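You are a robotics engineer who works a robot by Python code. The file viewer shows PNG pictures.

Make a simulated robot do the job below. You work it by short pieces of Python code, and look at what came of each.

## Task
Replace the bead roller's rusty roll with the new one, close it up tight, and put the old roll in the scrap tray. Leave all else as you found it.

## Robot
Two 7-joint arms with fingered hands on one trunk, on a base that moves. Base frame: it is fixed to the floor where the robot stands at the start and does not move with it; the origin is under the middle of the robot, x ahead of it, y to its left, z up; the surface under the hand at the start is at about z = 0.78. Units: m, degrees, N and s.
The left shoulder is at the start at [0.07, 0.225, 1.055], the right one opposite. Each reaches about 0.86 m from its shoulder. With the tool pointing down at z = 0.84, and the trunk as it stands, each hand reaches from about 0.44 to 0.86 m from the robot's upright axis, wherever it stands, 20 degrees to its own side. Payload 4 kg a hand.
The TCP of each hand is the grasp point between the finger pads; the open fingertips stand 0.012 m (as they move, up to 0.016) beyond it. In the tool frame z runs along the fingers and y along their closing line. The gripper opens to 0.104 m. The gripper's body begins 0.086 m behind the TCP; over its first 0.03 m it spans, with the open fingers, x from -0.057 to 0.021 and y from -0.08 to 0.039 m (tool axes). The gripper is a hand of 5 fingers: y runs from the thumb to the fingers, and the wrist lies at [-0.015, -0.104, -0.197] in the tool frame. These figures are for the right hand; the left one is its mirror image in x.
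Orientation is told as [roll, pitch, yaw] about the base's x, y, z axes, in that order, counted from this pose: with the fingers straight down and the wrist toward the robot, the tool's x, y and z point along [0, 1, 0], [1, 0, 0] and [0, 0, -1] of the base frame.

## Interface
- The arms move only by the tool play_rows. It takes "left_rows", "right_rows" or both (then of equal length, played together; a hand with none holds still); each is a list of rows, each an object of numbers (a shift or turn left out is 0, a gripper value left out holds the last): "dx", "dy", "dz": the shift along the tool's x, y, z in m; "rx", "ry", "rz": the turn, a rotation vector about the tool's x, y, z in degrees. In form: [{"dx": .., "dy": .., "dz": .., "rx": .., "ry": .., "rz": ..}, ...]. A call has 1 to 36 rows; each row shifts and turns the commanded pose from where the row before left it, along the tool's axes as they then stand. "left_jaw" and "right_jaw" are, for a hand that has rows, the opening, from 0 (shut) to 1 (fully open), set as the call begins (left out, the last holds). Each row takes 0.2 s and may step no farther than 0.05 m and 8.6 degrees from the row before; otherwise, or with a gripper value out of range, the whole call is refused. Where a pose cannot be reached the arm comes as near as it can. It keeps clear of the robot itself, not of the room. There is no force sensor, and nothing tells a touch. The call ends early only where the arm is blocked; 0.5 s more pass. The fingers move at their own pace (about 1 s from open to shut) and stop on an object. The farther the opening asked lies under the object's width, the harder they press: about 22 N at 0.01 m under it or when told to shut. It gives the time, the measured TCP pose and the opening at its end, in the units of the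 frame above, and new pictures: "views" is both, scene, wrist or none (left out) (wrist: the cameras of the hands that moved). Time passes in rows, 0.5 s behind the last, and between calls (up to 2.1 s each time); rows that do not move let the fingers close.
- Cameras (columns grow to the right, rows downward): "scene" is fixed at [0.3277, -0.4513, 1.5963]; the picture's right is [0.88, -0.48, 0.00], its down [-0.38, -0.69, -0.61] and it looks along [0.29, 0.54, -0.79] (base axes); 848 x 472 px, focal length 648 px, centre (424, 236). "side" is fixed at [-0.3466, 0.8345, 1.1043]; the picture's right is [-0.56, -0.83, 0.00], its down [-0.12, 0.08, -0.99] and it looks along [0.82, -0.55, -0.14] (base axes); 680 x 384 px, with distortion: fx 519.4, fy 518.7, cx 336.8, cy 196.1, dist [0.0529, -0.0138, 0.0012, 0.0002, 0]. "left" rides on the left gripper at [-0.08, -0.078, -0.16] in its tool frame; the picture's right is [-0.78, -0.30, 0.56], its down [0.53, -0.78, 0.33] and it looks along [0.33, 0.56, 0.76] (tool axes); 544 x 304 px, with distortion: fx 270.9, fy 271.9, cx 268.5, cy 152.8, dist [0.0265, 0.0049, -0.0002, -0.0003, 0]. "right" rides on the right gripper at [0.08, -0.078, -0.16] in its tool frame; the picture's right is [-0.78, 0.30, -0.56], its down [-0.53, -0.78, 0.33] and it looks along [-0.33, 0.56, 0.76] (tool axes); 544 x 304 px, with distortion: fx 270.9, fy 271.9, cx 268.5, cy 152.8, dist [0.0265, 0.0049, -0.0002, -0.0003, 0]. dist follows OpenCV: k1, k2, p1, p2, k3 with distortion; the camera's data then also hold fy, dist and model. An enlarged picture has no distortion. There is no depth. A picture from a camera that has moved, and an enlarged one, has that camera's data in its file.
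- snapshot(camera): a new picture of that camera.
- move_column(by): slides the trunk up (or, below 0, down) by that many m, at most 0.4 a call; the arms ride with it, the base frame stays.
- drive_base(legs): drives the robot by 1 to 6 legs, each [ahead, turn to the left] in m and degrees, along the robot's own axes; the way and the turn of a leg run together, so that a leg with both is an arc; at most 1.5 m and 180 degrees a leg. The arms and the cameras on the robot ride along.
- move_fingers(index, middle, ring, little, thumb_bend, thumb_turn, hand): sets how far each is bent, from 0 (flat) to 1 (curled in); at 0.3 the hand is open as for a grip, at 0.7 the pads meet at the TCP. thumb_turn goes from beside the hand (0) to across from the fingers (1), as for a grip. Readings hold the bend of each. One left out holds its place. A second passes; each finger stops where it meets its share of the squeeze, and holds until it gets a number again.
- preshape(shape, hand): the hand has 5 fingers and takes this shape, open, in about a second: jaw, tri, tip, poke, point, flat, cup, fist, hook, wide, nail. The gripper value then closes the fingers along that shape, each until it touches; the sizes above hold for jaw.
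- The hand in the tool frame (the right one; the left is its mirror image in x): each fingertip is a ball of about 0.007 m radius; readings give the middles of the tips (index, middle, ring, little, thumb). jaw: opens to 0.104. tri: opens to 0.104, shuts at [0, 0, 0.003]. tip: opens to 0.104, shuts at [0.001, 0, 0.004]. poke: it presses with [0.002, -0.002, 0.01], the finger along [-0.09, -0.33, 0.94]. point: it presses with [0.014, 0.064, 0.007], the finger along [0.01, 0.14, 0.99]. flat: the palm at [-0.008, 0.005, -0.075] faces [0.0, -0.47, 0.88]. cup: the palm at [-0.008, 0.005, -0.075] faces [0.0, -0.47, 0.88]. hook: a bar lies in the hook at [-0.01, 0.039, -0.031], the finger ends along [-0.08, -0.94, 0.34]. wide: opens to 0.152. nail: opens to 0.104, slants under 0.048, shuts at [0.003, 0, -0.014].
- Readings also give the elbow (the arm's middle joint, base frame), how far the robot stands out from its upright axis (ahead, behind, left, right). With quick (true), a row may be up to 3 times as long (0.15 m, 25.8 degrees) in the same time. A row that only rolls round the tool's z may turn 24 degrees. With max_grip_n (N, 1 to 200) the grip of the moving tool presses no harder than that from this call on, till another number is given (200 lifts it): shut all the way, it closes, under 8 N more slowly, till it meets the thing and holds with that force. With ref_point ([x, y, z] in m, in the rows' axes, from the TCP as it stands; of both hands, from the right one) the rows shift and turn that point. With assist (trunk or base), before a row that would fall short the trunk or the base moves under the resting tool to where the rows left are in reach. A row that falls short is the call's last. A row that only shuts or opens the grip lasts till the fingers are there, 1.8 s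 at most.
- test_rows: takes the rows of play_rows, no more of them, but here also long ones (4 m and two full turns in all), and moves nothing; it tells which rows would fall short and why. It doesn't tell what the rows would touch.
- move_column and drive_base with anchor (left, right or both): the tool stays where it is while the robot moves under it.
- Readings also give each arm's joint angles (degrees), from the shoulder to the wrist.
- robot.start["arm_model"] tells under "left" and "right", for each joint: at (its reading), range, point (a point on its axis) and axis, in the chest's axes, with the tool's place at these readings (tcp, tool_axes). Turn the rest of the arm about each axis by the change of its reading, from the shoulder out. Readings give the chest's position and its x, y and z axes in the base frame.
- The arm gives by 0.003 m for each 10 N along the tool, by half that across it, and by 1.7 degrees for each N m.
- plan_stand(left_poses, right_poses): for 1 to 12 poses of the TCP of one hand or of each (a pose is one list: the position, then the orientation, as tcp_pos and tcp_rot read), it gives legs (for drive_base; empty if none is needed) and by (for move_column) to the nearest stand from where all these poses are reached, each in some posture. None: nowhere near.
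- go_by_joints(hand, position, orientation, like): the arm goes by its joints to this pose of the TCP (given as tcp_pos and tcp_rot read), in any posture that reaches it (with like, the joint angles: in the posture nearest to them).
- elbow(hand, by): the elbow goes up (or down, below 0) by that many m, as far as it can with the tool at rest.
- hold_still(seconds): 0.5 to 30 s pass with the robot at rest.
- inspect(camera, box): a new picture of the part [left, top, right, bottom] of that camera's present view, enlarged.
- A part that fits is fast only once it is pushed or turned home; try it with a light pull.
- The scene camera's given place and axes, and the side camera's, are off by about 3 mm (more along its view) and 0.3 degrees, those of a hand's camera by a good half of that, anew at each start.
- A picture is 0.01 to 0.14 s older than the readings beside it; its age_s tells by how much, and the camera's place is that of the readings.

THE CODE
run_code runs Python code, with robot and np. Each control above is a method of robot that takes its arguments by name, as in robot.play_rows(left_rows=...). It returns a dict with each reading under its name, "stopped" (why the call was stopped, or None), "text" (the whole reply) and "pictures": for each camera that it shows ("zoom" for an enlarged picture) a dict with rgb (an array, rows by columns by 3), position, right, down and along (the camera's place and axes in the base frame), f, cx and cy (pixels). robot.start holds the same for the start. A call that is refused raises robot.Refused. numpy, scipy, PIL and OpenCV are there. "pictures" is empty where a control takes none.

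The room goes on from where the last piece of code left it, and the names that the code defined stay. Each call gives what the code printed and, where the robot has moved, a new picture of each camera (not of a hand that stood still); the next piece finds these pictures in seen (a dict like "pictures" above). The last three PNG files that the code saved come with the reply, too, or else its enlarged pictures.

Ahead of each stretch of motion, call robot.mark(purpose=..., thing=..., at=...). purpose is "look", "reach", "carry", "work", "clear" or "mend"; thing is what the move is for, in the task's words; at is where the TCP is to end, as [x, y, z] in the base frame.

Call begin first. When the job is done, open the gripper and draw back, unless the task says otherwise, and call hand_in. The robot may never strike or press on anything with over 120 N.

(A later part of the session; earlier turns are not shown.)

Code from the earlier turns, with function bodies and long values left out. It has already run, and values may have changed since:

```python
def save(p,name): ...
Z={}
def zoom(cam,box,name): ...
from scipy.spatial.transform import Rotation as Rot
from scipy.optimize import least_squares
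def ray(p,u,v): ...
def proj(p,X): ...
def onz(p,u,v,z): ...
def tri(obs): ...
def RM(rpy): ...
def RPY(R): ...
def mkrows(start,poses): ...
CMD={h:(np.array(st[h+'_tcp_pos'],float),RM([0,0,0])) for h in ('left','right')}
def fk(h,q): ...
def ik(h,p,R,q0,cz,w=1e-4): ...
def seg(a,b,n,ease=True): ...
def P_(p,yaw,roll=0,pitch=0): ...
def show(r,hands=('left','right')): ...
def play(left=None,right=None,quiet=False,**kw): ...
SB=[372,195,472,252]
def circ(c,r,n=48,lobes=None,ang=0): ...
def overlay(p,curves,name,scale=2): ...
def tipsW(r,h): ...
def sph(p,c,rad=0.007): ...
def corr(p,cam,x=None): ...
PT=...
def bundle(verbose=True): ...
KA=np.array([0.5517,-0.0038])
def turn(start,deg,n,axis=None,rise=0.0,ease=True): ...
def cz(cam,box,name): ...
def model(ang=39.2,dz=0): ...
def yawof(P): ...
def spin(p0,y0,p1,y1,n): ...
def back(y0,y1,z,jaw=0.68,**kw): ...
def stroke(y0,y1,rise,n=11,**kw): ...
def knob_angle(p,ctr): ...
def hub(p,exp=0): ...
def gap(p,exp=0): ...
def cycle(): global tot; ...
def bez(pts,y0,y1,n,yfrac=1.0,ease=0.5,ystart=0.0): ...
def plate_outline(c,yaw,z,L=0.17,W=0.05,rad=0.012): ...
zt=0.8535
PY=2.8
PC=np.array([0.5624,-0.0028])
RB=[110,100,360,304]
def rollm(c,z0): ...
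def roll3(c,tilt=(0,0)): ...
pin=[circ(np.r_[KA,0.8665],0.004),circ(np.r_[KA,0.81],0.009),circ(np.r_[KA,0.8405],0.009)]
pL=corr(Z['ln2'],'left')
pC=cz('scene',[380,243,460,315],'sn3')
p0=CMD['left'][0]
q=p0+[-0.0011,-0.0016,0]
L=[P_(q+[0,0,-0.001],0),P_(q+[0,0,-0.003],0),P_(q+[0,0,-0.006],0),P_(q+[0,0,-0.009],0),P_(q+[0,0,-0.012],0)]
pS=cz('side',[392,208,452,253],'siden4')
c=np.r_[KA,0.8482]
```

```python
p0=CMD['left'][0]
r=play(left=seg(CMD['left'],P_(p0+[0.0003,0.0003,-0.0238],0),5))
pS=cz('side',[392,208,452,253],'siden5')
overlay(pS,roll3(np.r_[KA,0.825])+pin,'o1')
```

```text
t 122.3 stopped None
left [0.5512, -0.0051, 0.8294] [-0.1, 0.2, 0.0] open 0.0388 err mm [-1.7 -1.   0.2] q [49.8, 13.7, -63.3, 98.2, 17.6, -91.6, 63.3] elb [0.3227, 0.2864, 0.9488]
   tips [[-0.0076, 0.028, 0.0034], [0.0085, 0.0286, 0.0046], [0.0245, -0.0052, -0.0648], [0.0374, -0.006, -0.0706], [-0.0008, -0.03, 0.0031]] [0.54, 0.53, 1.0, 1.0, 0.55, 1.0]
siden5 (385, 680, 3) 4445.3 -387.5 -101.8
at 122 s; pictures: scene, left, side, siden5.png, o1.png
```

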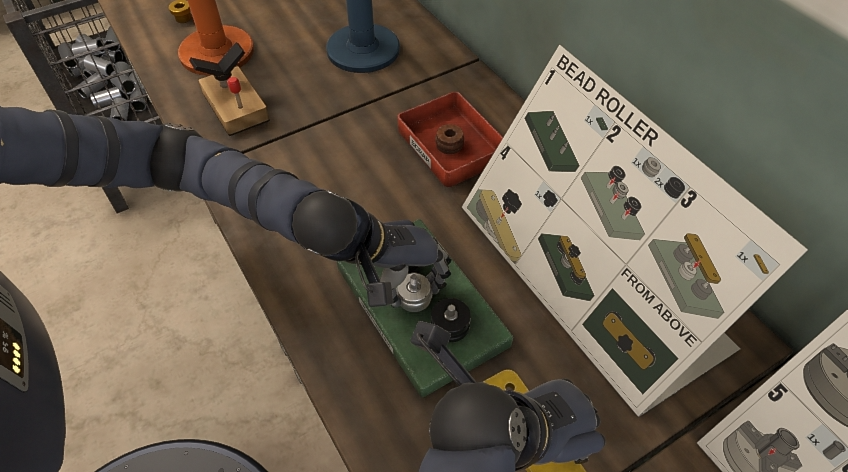

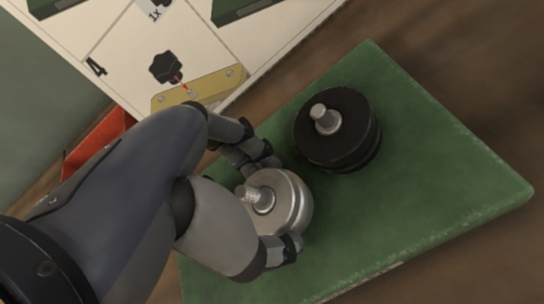

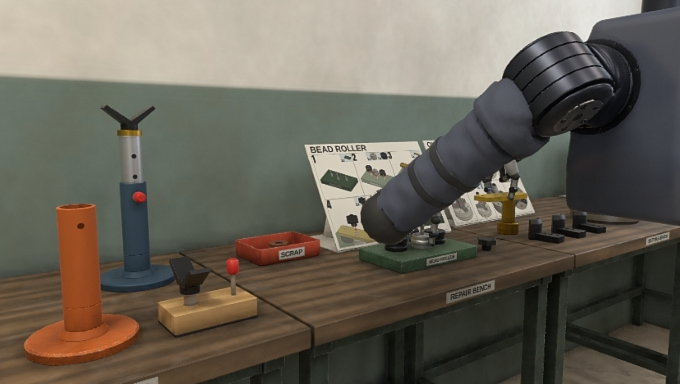

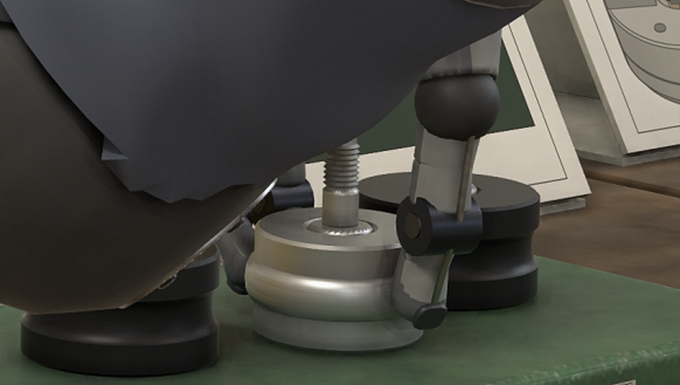

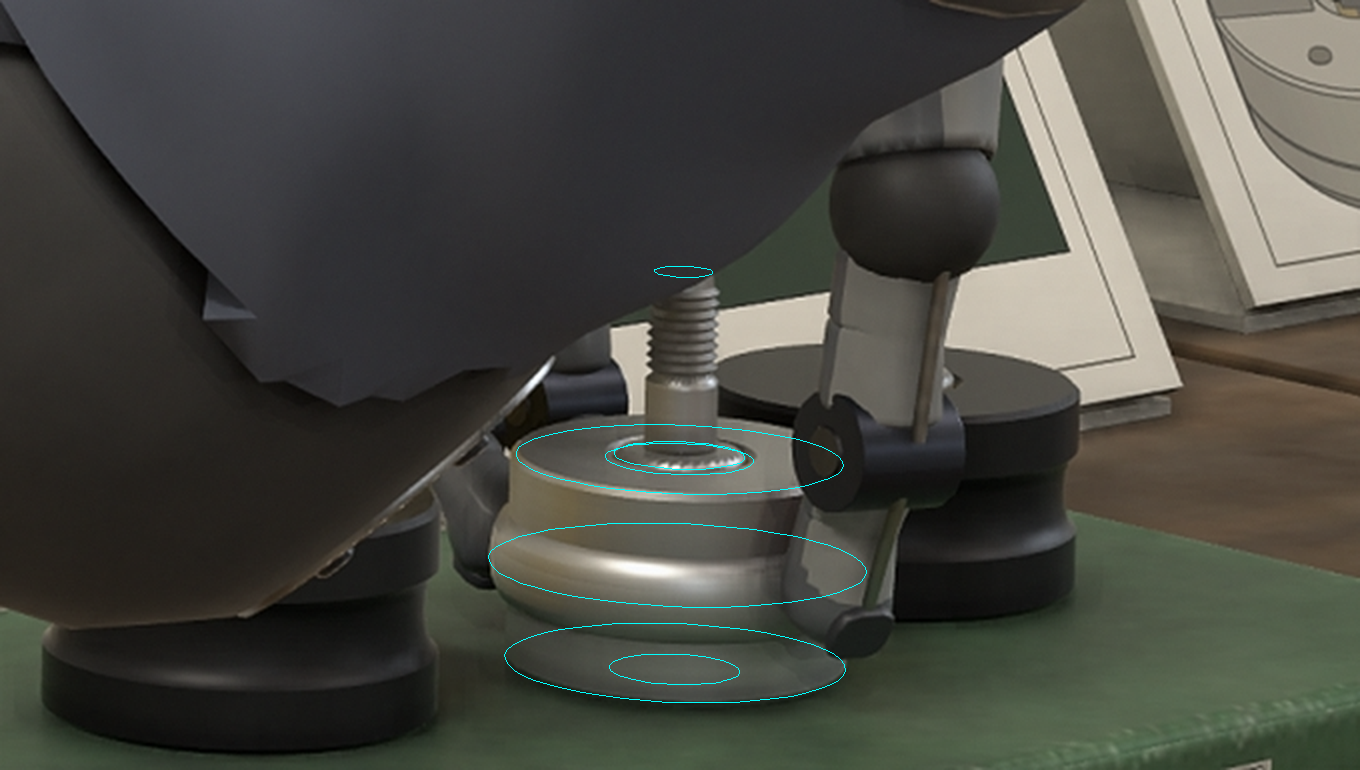

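```python
robot.mark(purpose='clear',thing='new roll on its pin',at=[0.51,0.25,0.96])
p0=CMD['left'][0]
L=[CMD['left']]+[P_(p0+[0,0,dz],0) for dz in (0.008,0.024,0.045)]
L+=bez([L[-1][0],p0+[0,0,0.12],[0.54,0.08,0.96],[0.51,0.25,0.96]],0,-70,12,1.0,ease=0.3,ystart=0.15)
r=play(left=L,left_jaw=0.68)
pS=cz('side',SB,'siden6')
overlay(pS,roll3(np.r_[KA,0.825])+pin,'o1')
```

```text
t 127.4 stopped None
left [0.5104, 0.2487, 0.9583] [0.2, -0.2, -70.0] open 0.0727 err mm [ 0.4 -1.3 -1.7] q [49.2, 53.9, -32.5, 101.6, 92.2, -84.8, -34.6] elb [0.2337, 0.4854, 1.0324]
   tips [[-0.0092, 0.0416, 0.004], [0.0096, 0.0435, 0.0041], [0.0252, -0.0075, -0.0553], [0.0354, -0.0076, -0.0614], [0.0002, -0.0435, 0.0029]] [0.43, 0.42, 0.95, 0.96, 0.42, 0.99]
siden6 (385, 680, 3) 3506.3 -233.3 7.7
at 127 s; pictures: scene, left, side, siden6.png, o1.png
```

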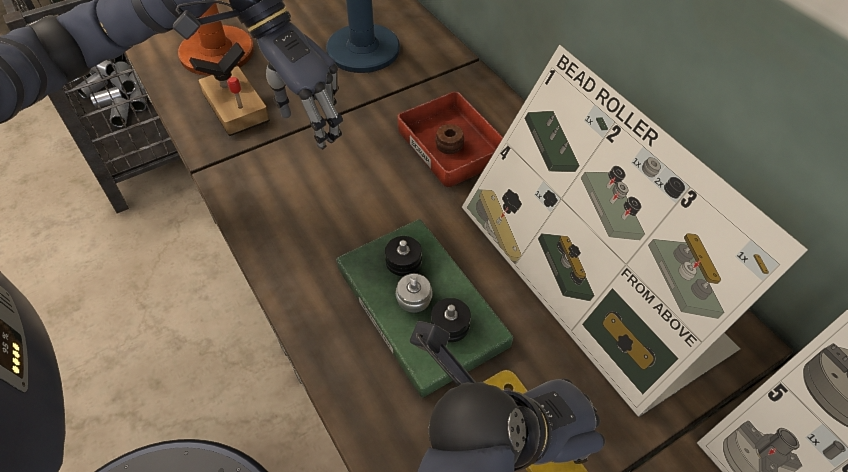

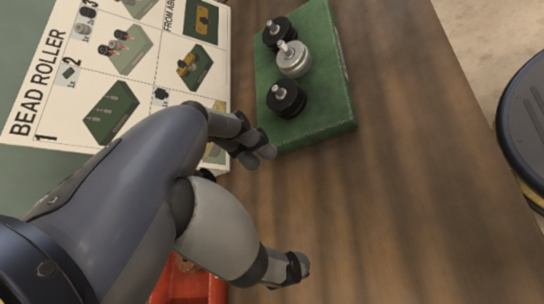

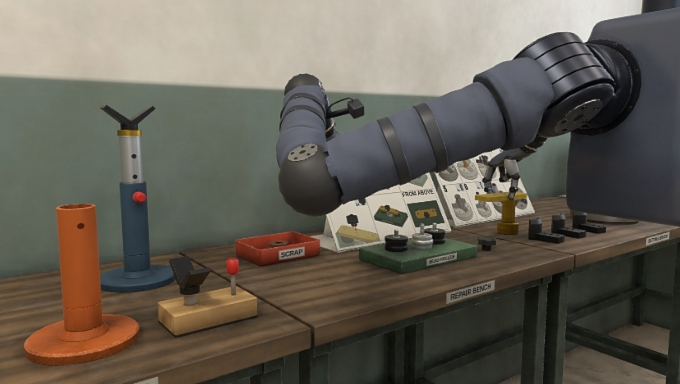

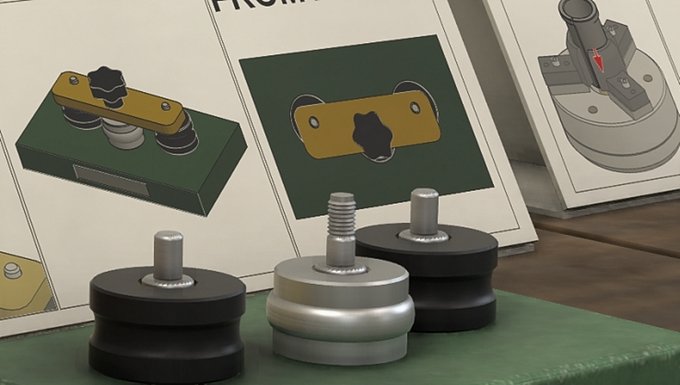

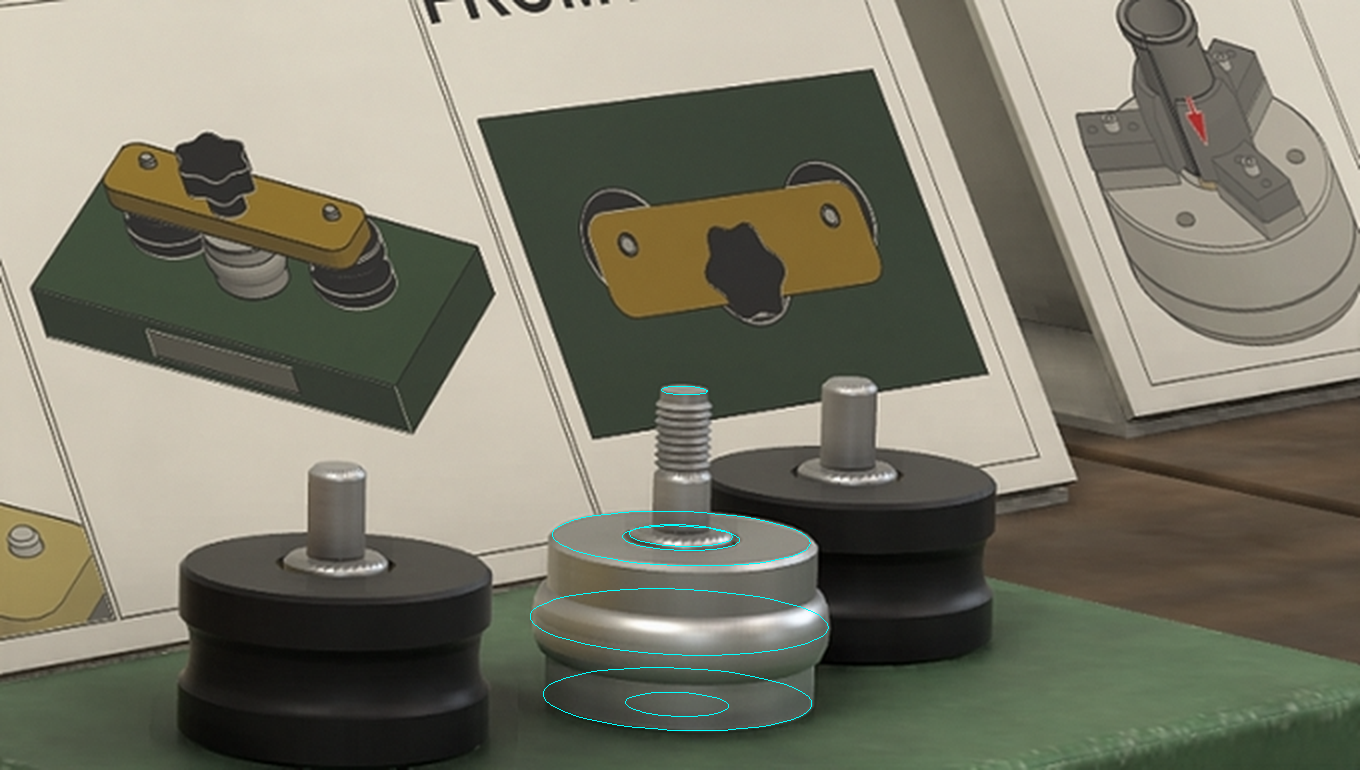

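```python
LP=[235,0,345,120]
pLref=cz('left',LP,'lref')
pins=[circ(np.r_[KA,0.8665],0.004),circ(PT['pinL'],0.0035),circ(PT['pinR'],0.0035)]
overlay(pLref,pins,'o0')
robot.mark(purpose='carry',thing='top plate, back onto its three pins',at=[0.5624,-0.0028,0.8535])
Rr=bez([CMD['right'][0],[0.56,-0.08,0.915],np.r_[PC,0.915],np.r_[PC,0.8835]],PY,PY,13)
print(np.array([q for q,_ in Rr]))
r=play(right=Rr)
def platem(dz,d=(0,0),dy=0):
    a=np.radians(dy);Q=np.array([[np.cos(a),-np.sin(a)],[np.sin(a),np.cos(a)]]);c=PC+d
    return [plate_outline(c,PY+dy,zt+dz,L=0.169,W=0.0495)]+[circ(np.r_[c+Q@(h[:2]-PC),zt+dz],0.0056) for h in (KA,PT['pinL'],PT['pinR'])]
pL=cz('left',LP,'lp2');pS=cz('side',SB,'sidep2');pC=cz('scene',[385,240,485,330],'sp2');pR=cz('right',RB,'rp2')
overlay(pL,platem(0.03),'o1');overlay(pS,platem(0.03),'o2');overlay(pC,platem(0.03),'o3')
```

```text
lref (307, 544, 3) 703.7 216.3 391.8
[[ 0.5553 -0.2716  0.915 ]
 [ 0.5558 -0.254   0.915 ]
 [ 0.5563 -0.2327  0.915 ]
 [ 0.5569 -0.2082  0.9149]
 [ 0.5576 -0.1812  0.9148]
 [ 0.5583 -0.1528  0.9145]
 [ 0.5591 -0.1238  0.9139]
 [ 0.5598 -0.0954  0.9129]
 [ 0.5605 -0.0685  0.9112]
 [ 0.5612 -0.0441  0.9084]
 [ 0.5618 -0.0233  0.9037]
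 [ 0.5622 -0.008   0.8955]
 [ 0.5624 -0.0028  0.8835]]
t 130.4 stopped None
right [0.5652, -0.002, 0.8843] [-0.1, 0.1, 2.5] open 0.0392 err mm [2.8 0.8 0.8] q [83.1, 20.2, -94.6, 99.0, 45.7, -77.6, 82.9] elb [0.387, -0.3185, 1.1185]
   tips [[0.009, 0.0279, 0.0043], [-0.0081, 0.0291, 0.0041], [-0.0252, -0.0053, -0.0654], [-0.0376, -0.0055, -0.0707], [0.0004, -0.0304, 0.0035]] [0.54, 0.54, 1.0, 1.0, 0.55, 1.0]
lp2 (307, 544, 3) 703.7 216.3 391.8
sidep2 (385, 680, 3) 3506.3 -233.3 7.7
sp2 (472, 848, 3) 3400.5 366.3 -21.0
rp2 (307, 544, 3) 412.2 321.9 79.8
at 130 s; pictures: scene, right, side, o1.png, o2.png, o3.png
```

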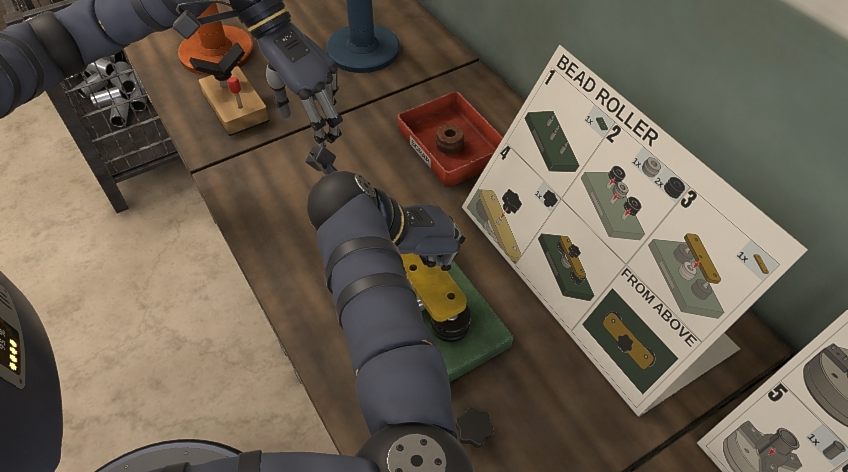

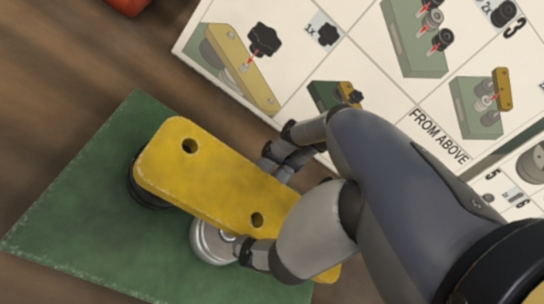

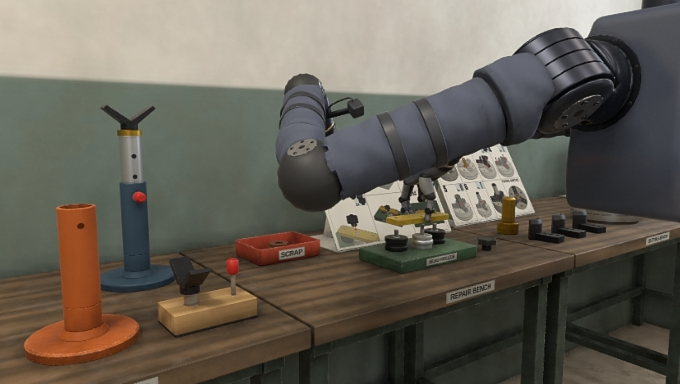

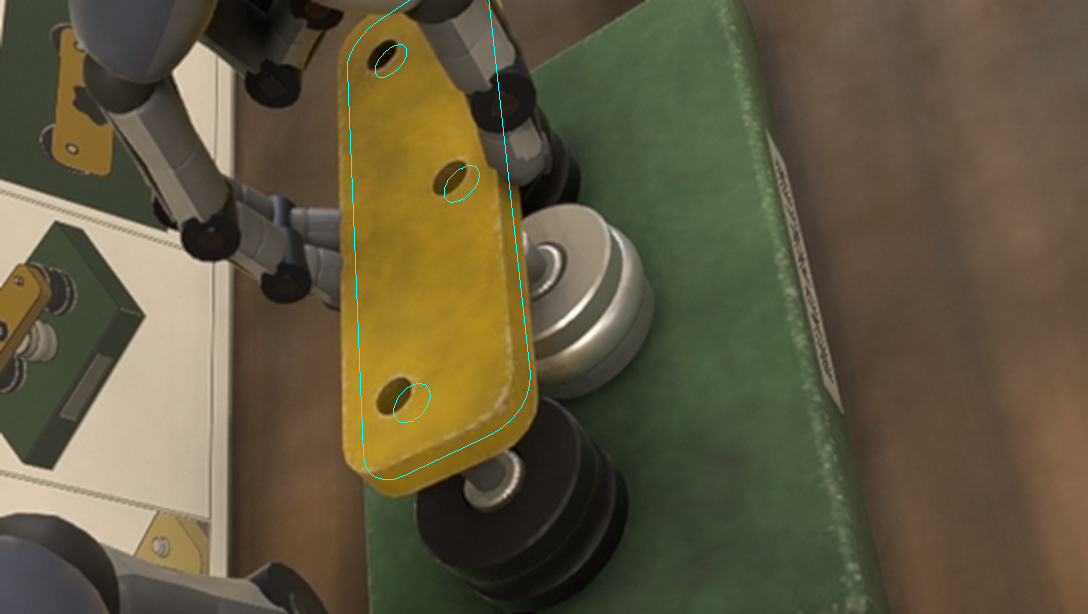

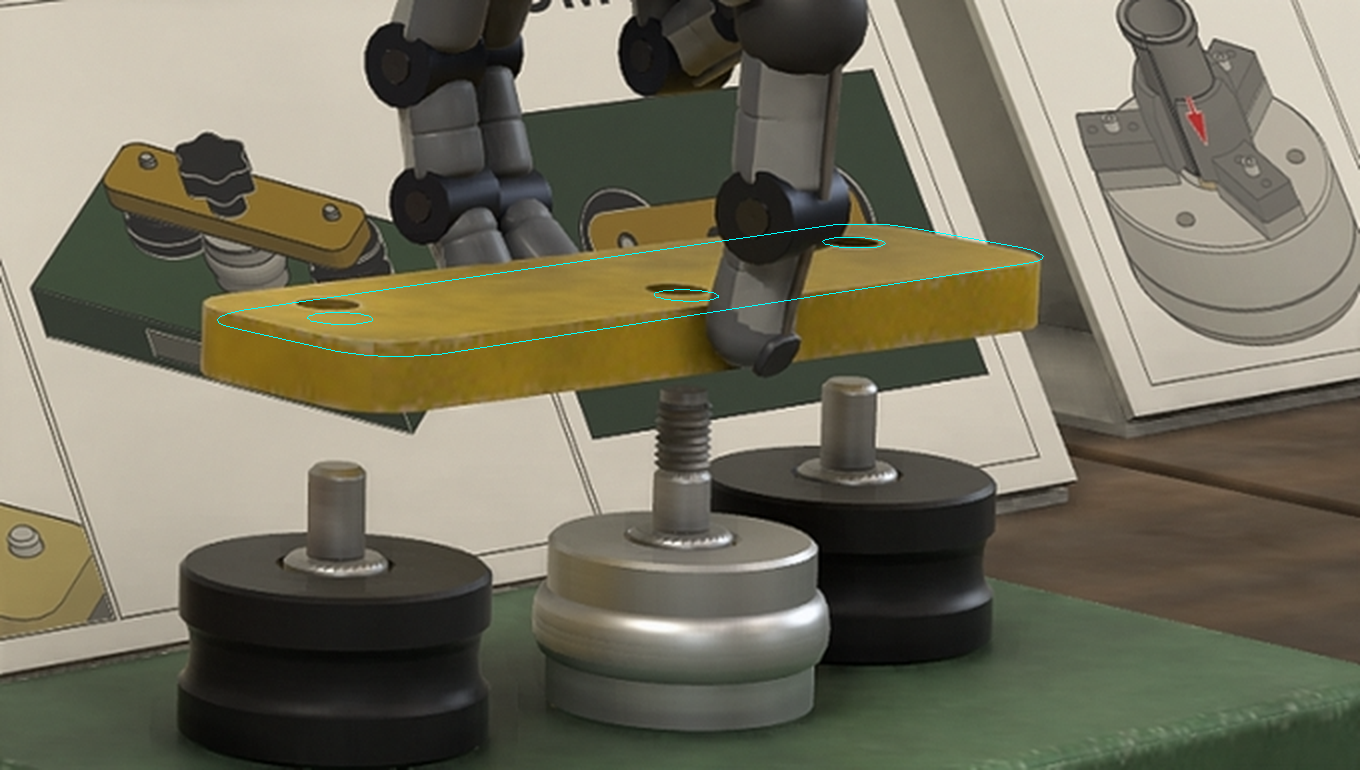

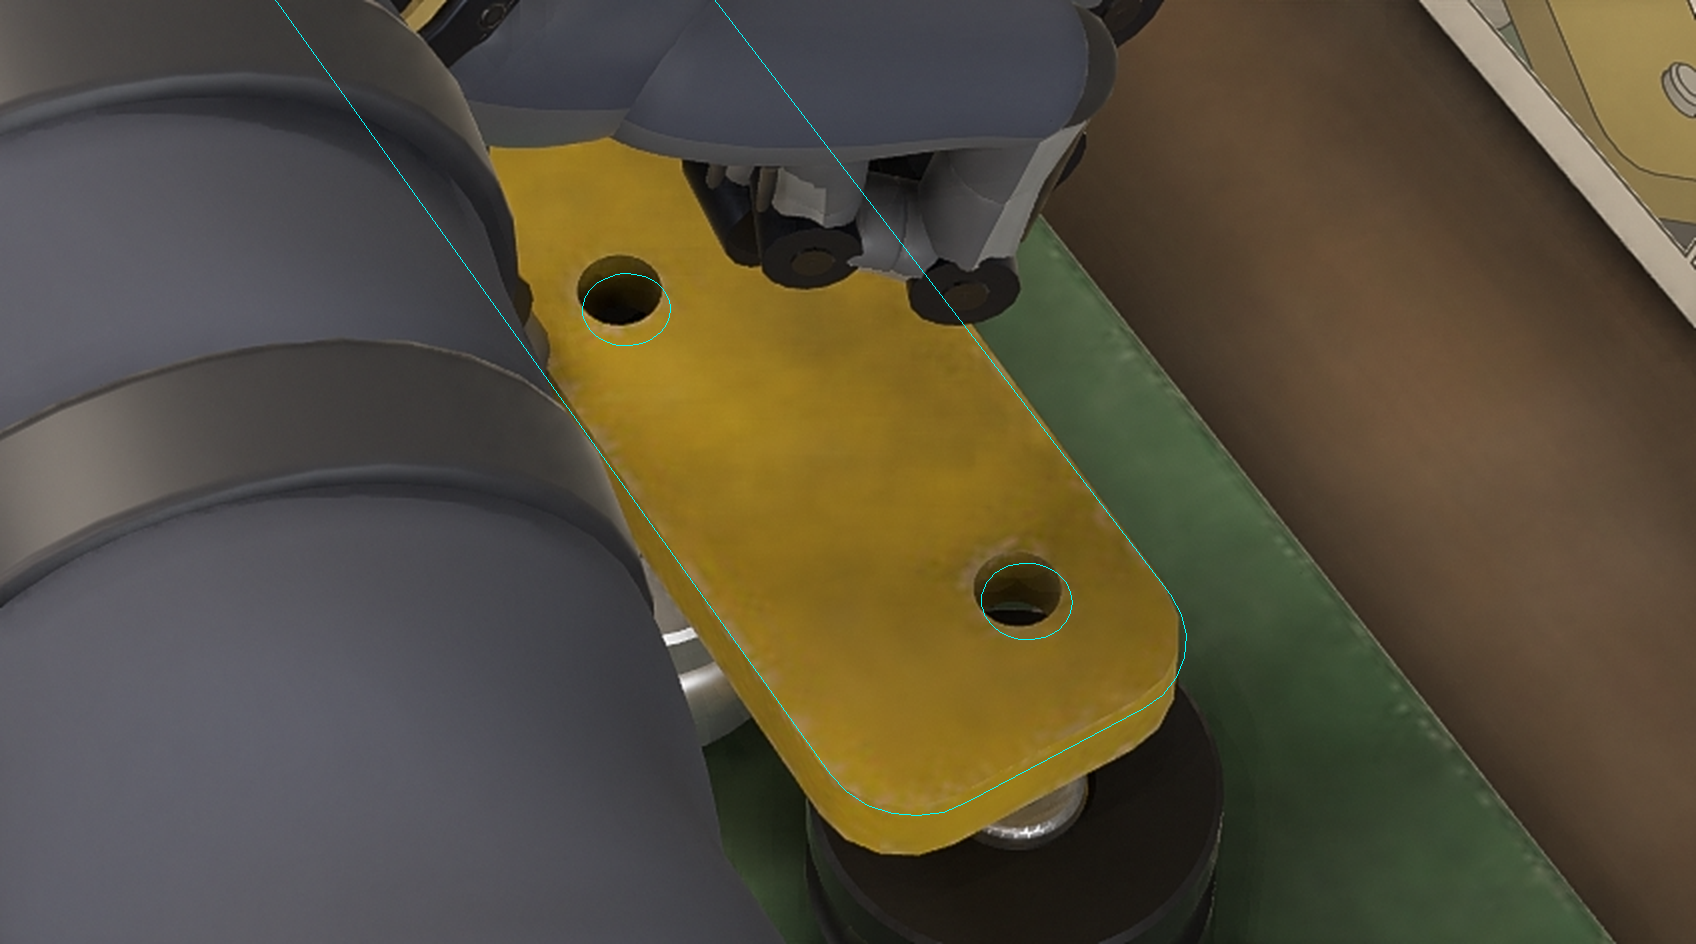

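View /workdir/runs/start0/o0.png

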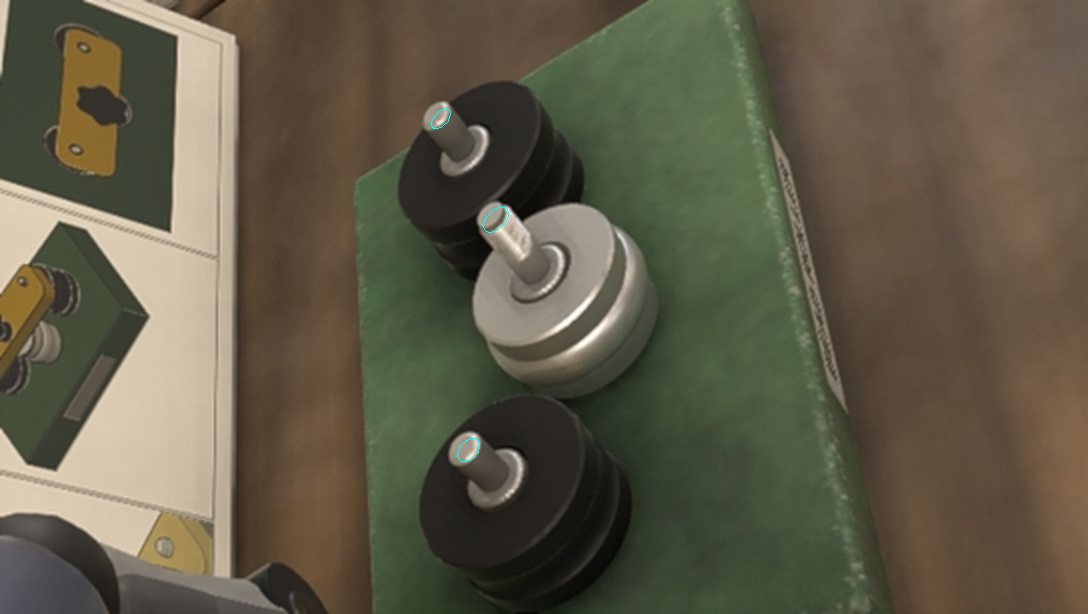

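```python
HO={'M':np.r_[KA,0],'L':np.r_[PT['pinL'][:2],0],'R':np.r_[PT['pinR'][:2],0]}
C0=np.r_[PC,0]
def fitplate(obs,z0):
    def f(x):
        Q=Rot.from_rotvec(x[3:]).as_matrix(); out=[]
        for p,h,u,v,s in obs:
            X=C0+[0,0,z0]+x[:3]+Q@(HO[h]-C0); d=(X-p['position'])@p['along']
            out+=list((proj(p,X)[0]-[u/2-0.5,v/2-0.5])*d/p['f']/s)
        return np.r_[out,x[3:]/np.radians(3)]
    s=least_squares(f,np.zeros(6),x_scale=0.001); x=s.x
    print('shift mm',(x[:3]*1000).round(2),'rot deg',np.degrees(x[3:]).round(2),'res',s.fun.round(1))
    Q=Rot.from_rotvec(x[3:]).as_matrix()
    for h in HO: print(h,'bottom of hole off by',((C0+x[:3]+Q@(HO[h]-C0+[0,0,-0.012])-HO[h]+[0,0,0.012])*1000).round(2))
    return x
obs=[(pL,'R',390,59,.0007),(pL,'M',458,182,.0007),(pL,'L',402,400,.0007),(pS,'L',327,304,.0003),(pS,'M',677,290,.0003),(pS,'R',849,242,.0003),(pC,'M',620,290,.0003),(pC,'R',1018,589,.0003)]
x=fitplate(obs,zt+0.03)
# residual of the pin tops in the same cameras
print(proj(corr(Z['siden6'],'side'),[np.r_[KA,0.8665],PT['pinL'],PT['pinR']])*2+1)
print(proj(corr(Z['s5'],'scene'),[np.r_[KA,0.8665],PT['pinL'],PT['pinR']])*2+1)
```

```text
shift mm [0.3  1.84 1.52] rot deg [ 0.95 -0.63 -0.72] res [ 0.4  1.6 -0.   1.7  0.1  1.7  0.9 -0.4 -0.  -0.9  0.1 -0.8  0.5  0.6
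 -0.5  0.4  0.3 -0.2 -0.2]
M bottom of hole off by [0.42 2.17 1.39]
L bottom of hole off by [1.23 1.95 2.65]
R bottom of hole off by [-0.36  1.9   0.61]
[[684.1324 390.5653]
 [337.9046 466.5667]
 [850.2148 382.3143]]
[[ 762.3576  407.0307]
 [ 677.7318  140.1247]
 [1056.3596  652.5724]]
at 130 s; pictures: none, as the robot has not moved
```

```python
def corrected(x,z0,dz,gain=1.0):
    p,R=CMD['right']; c=C0+[0,0,z0]+x[:3]; Q=Rot.from_rotvec(-gain*x[3:]).as_matrix()
    return (c+Q@(p-c)+np.r_[-gain*x[:2],dz],Q@R)
tg=corrected(x,zt+0.03,-0.0045)
r=play(right=seg(CMD['right'],tg,3))
def look(dz):
    global pL,pS,pC
    pL=cz('left',LP,'lp2');pS=cz('side',SB,'sidep2');pC=cz('scene',[385,240,485,330],'sp2')
    overlay(pL,platem(dz),'o1');overlay(pS,platem(dz),'o2');overlay(pC,platem(dz),'o3')
look(0.027)
```

```text
t 131.5 stopped None
right [0.5614, -0.0047, 0.8794] [-0.9, 0.6, 3.7] open 0.0392 err mm [-0.7 -0.   0.4] q [82.8, 20.4, -95.0, 99.0, 45.7, -77.0, 81.7] elb [0.3832, -0.3224, 1.1126]
   tips [[0.009, 0.0279, 0.0043], [-0.0081, 0.0291, 0.0041], [-0.0252, -0.0053, -0.0654], [-0.0376, -0.0055, -0.0707], [0.0004, -0.0304, 0.0035]] [0.54, 0.54, 1.0, 1.0, 0.55, 1.0]
lp2 (307, 544, 3) 703.7 216.3 391.8
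sidep2 (385, 680, 3) 3506.3 -233.3 7.7
sp2 (472, 848, 3) 3400.5 366.3 -21.0
at 131 s; pictures: scene, right, side, o1.png, o2.png, o3.png
```

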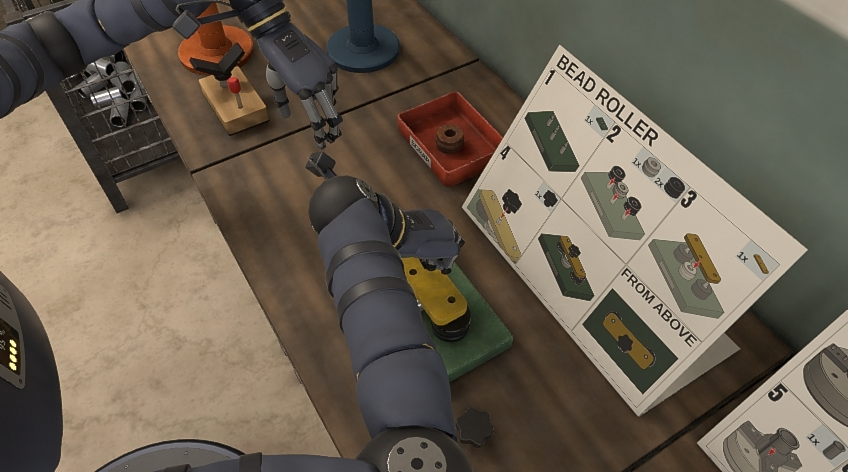

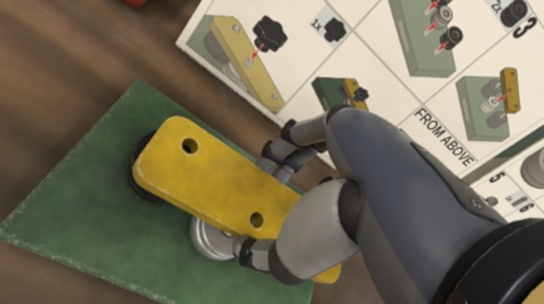

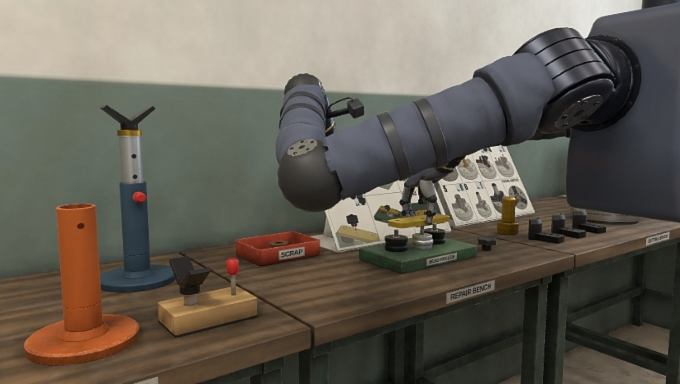

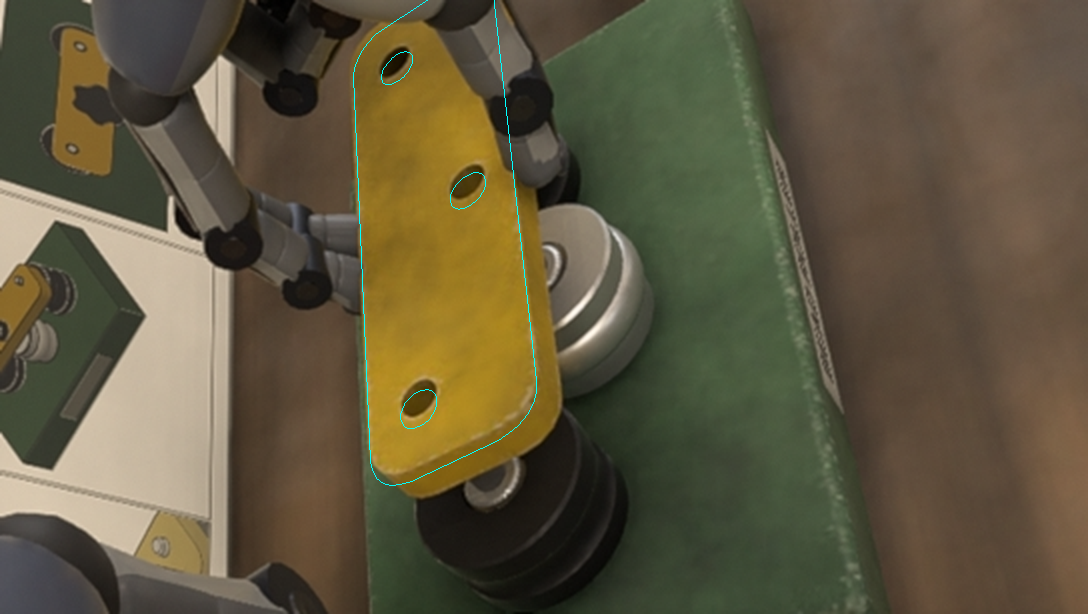

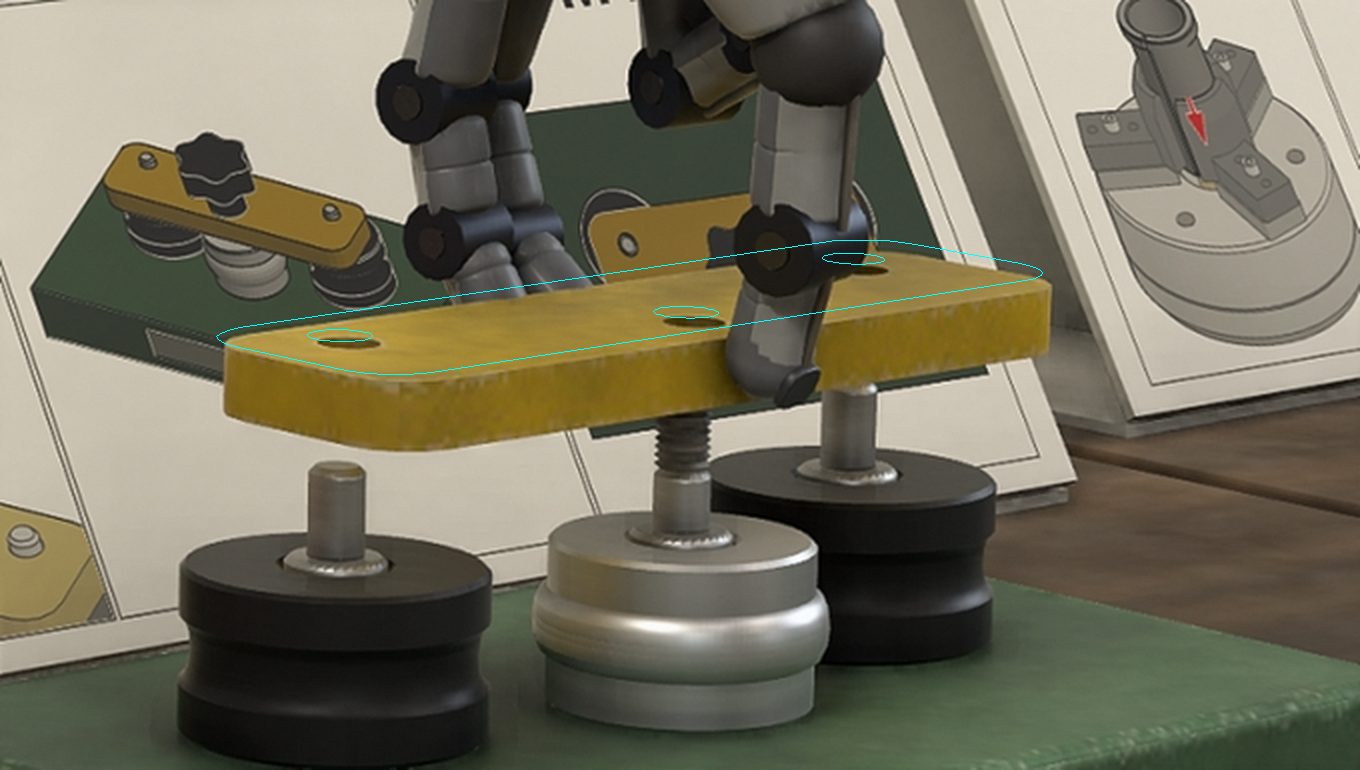

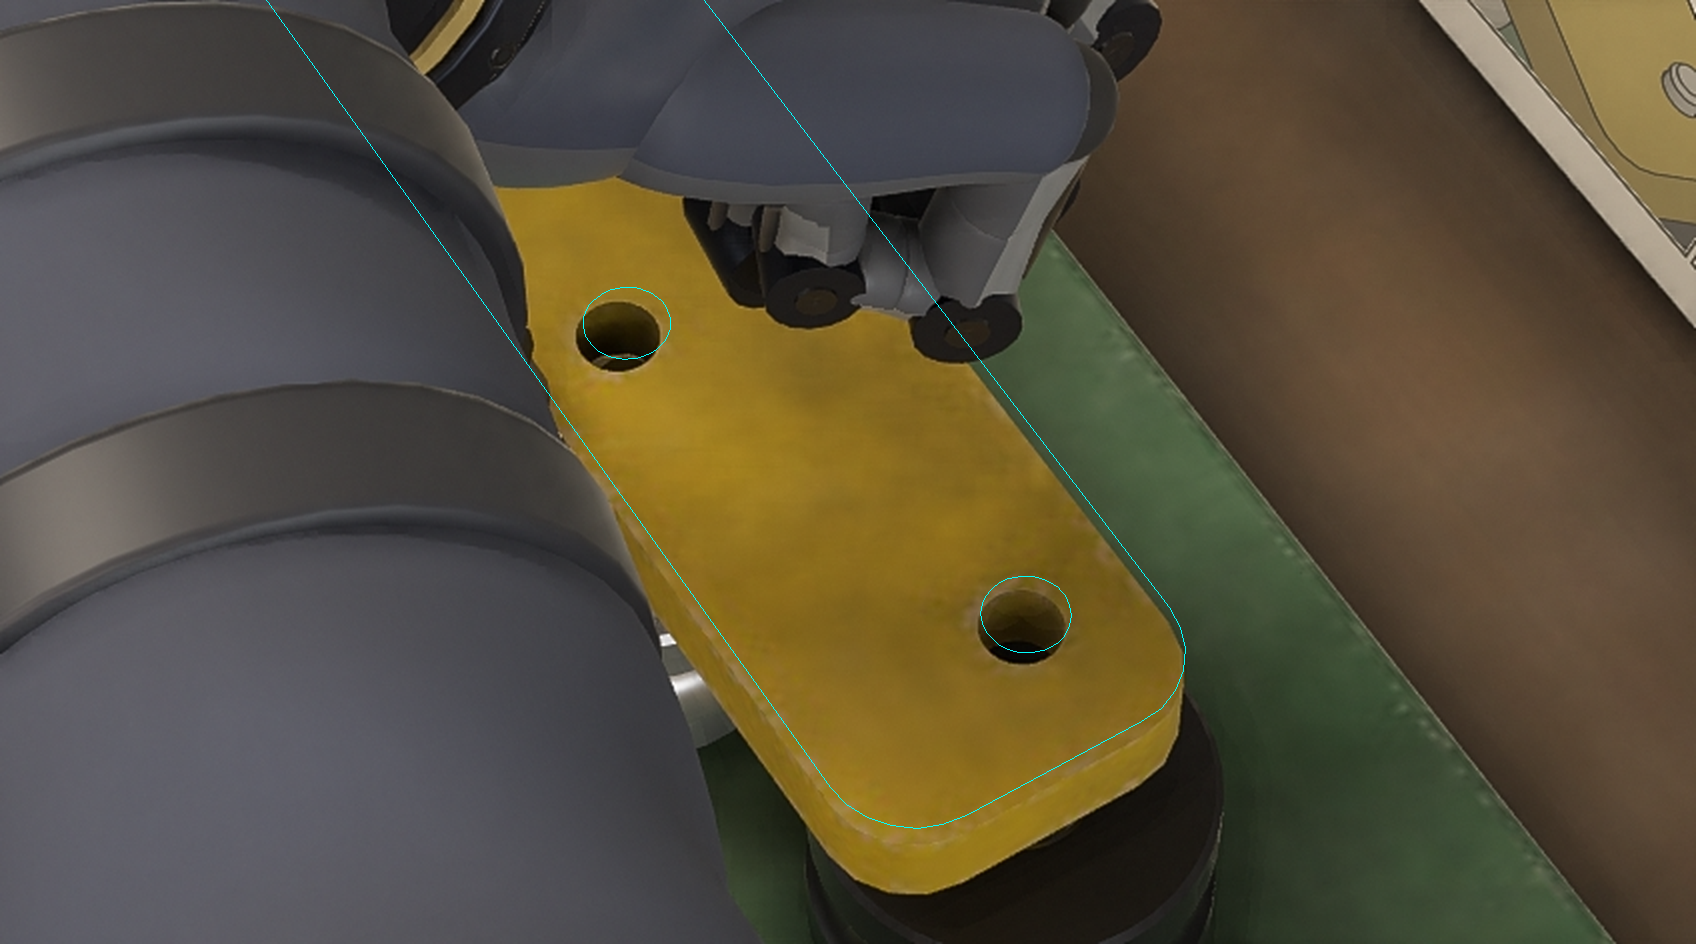

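```python
obs=[(pL,'R',403,66,.001),(pL,'M',474,187,.001),(pL,'L',426,402,.001),(pS,'L',349,342,.0003),(pS,'M',694,321,.0003),(pS,'R',857,270,.0003),(pC,'M',618,336,.0003),(pC,'R',1023,626,.0003)]
x=fitplate(obs,zt+0.027)
p,R=corrected(x,zt+0.027,0,gain=0.8)
r=play(right=[(p+[0,0,dz],R) for dz in (0,-0.002,-0.0045,-0.007,-0.009)])
look(0.0168)
```

```text
shift mm [-1.45 -0.44 -1.31] rot deg [0.5  0.08 0.65] res [-0.1  1.4  0.3  0.8  0.4  1.1  0.5 -0.2 -0.1 -0.3  0.1 -0.5  0.5  0.2
 -0.5  0.2  0.2  0.   0.2]
M bottom of hole off by [-1.45 -0.46 -1.3 ]
L bottom of hole off by [-2.19 -0.28 -0.76]
R bottom of hole off by [-0.74 -0.19 -1.87]
t 133.0 stopped None
right [0.5626, -0.0041, 0.8697] [-1.1, 0.9, 3.2] open 0.0392 err mm [-0.7  0.2 -0.3] q [81.9, 19.9, -95.4, 98.0, 45.1, -77.0, 81.9] elb [0.3819, -0.318, 1.1099]
   tips [[0.009, 0.0279, 0.0043], [-0.0081, 0.0291, 0.0041], [-0.0252, -0.0053, -0.0654], [-0.0376, -0.0055, -0.0707], [0.0004, -0.0304, 0.0035]] [0.54, 0.54, 1.0, 1.0, 0.55, 1.0]
lp2 (307, 544, 3) 703.7 216.3 391.8
sidep2 (385, 680, 3) 3506.3 -233.3 7.7
sp2 (472, 848, 3) 3400.5 366.3 -21.0
at 133 s; pictures: scene, right, side, o1.png, o2.png, o3.png
```

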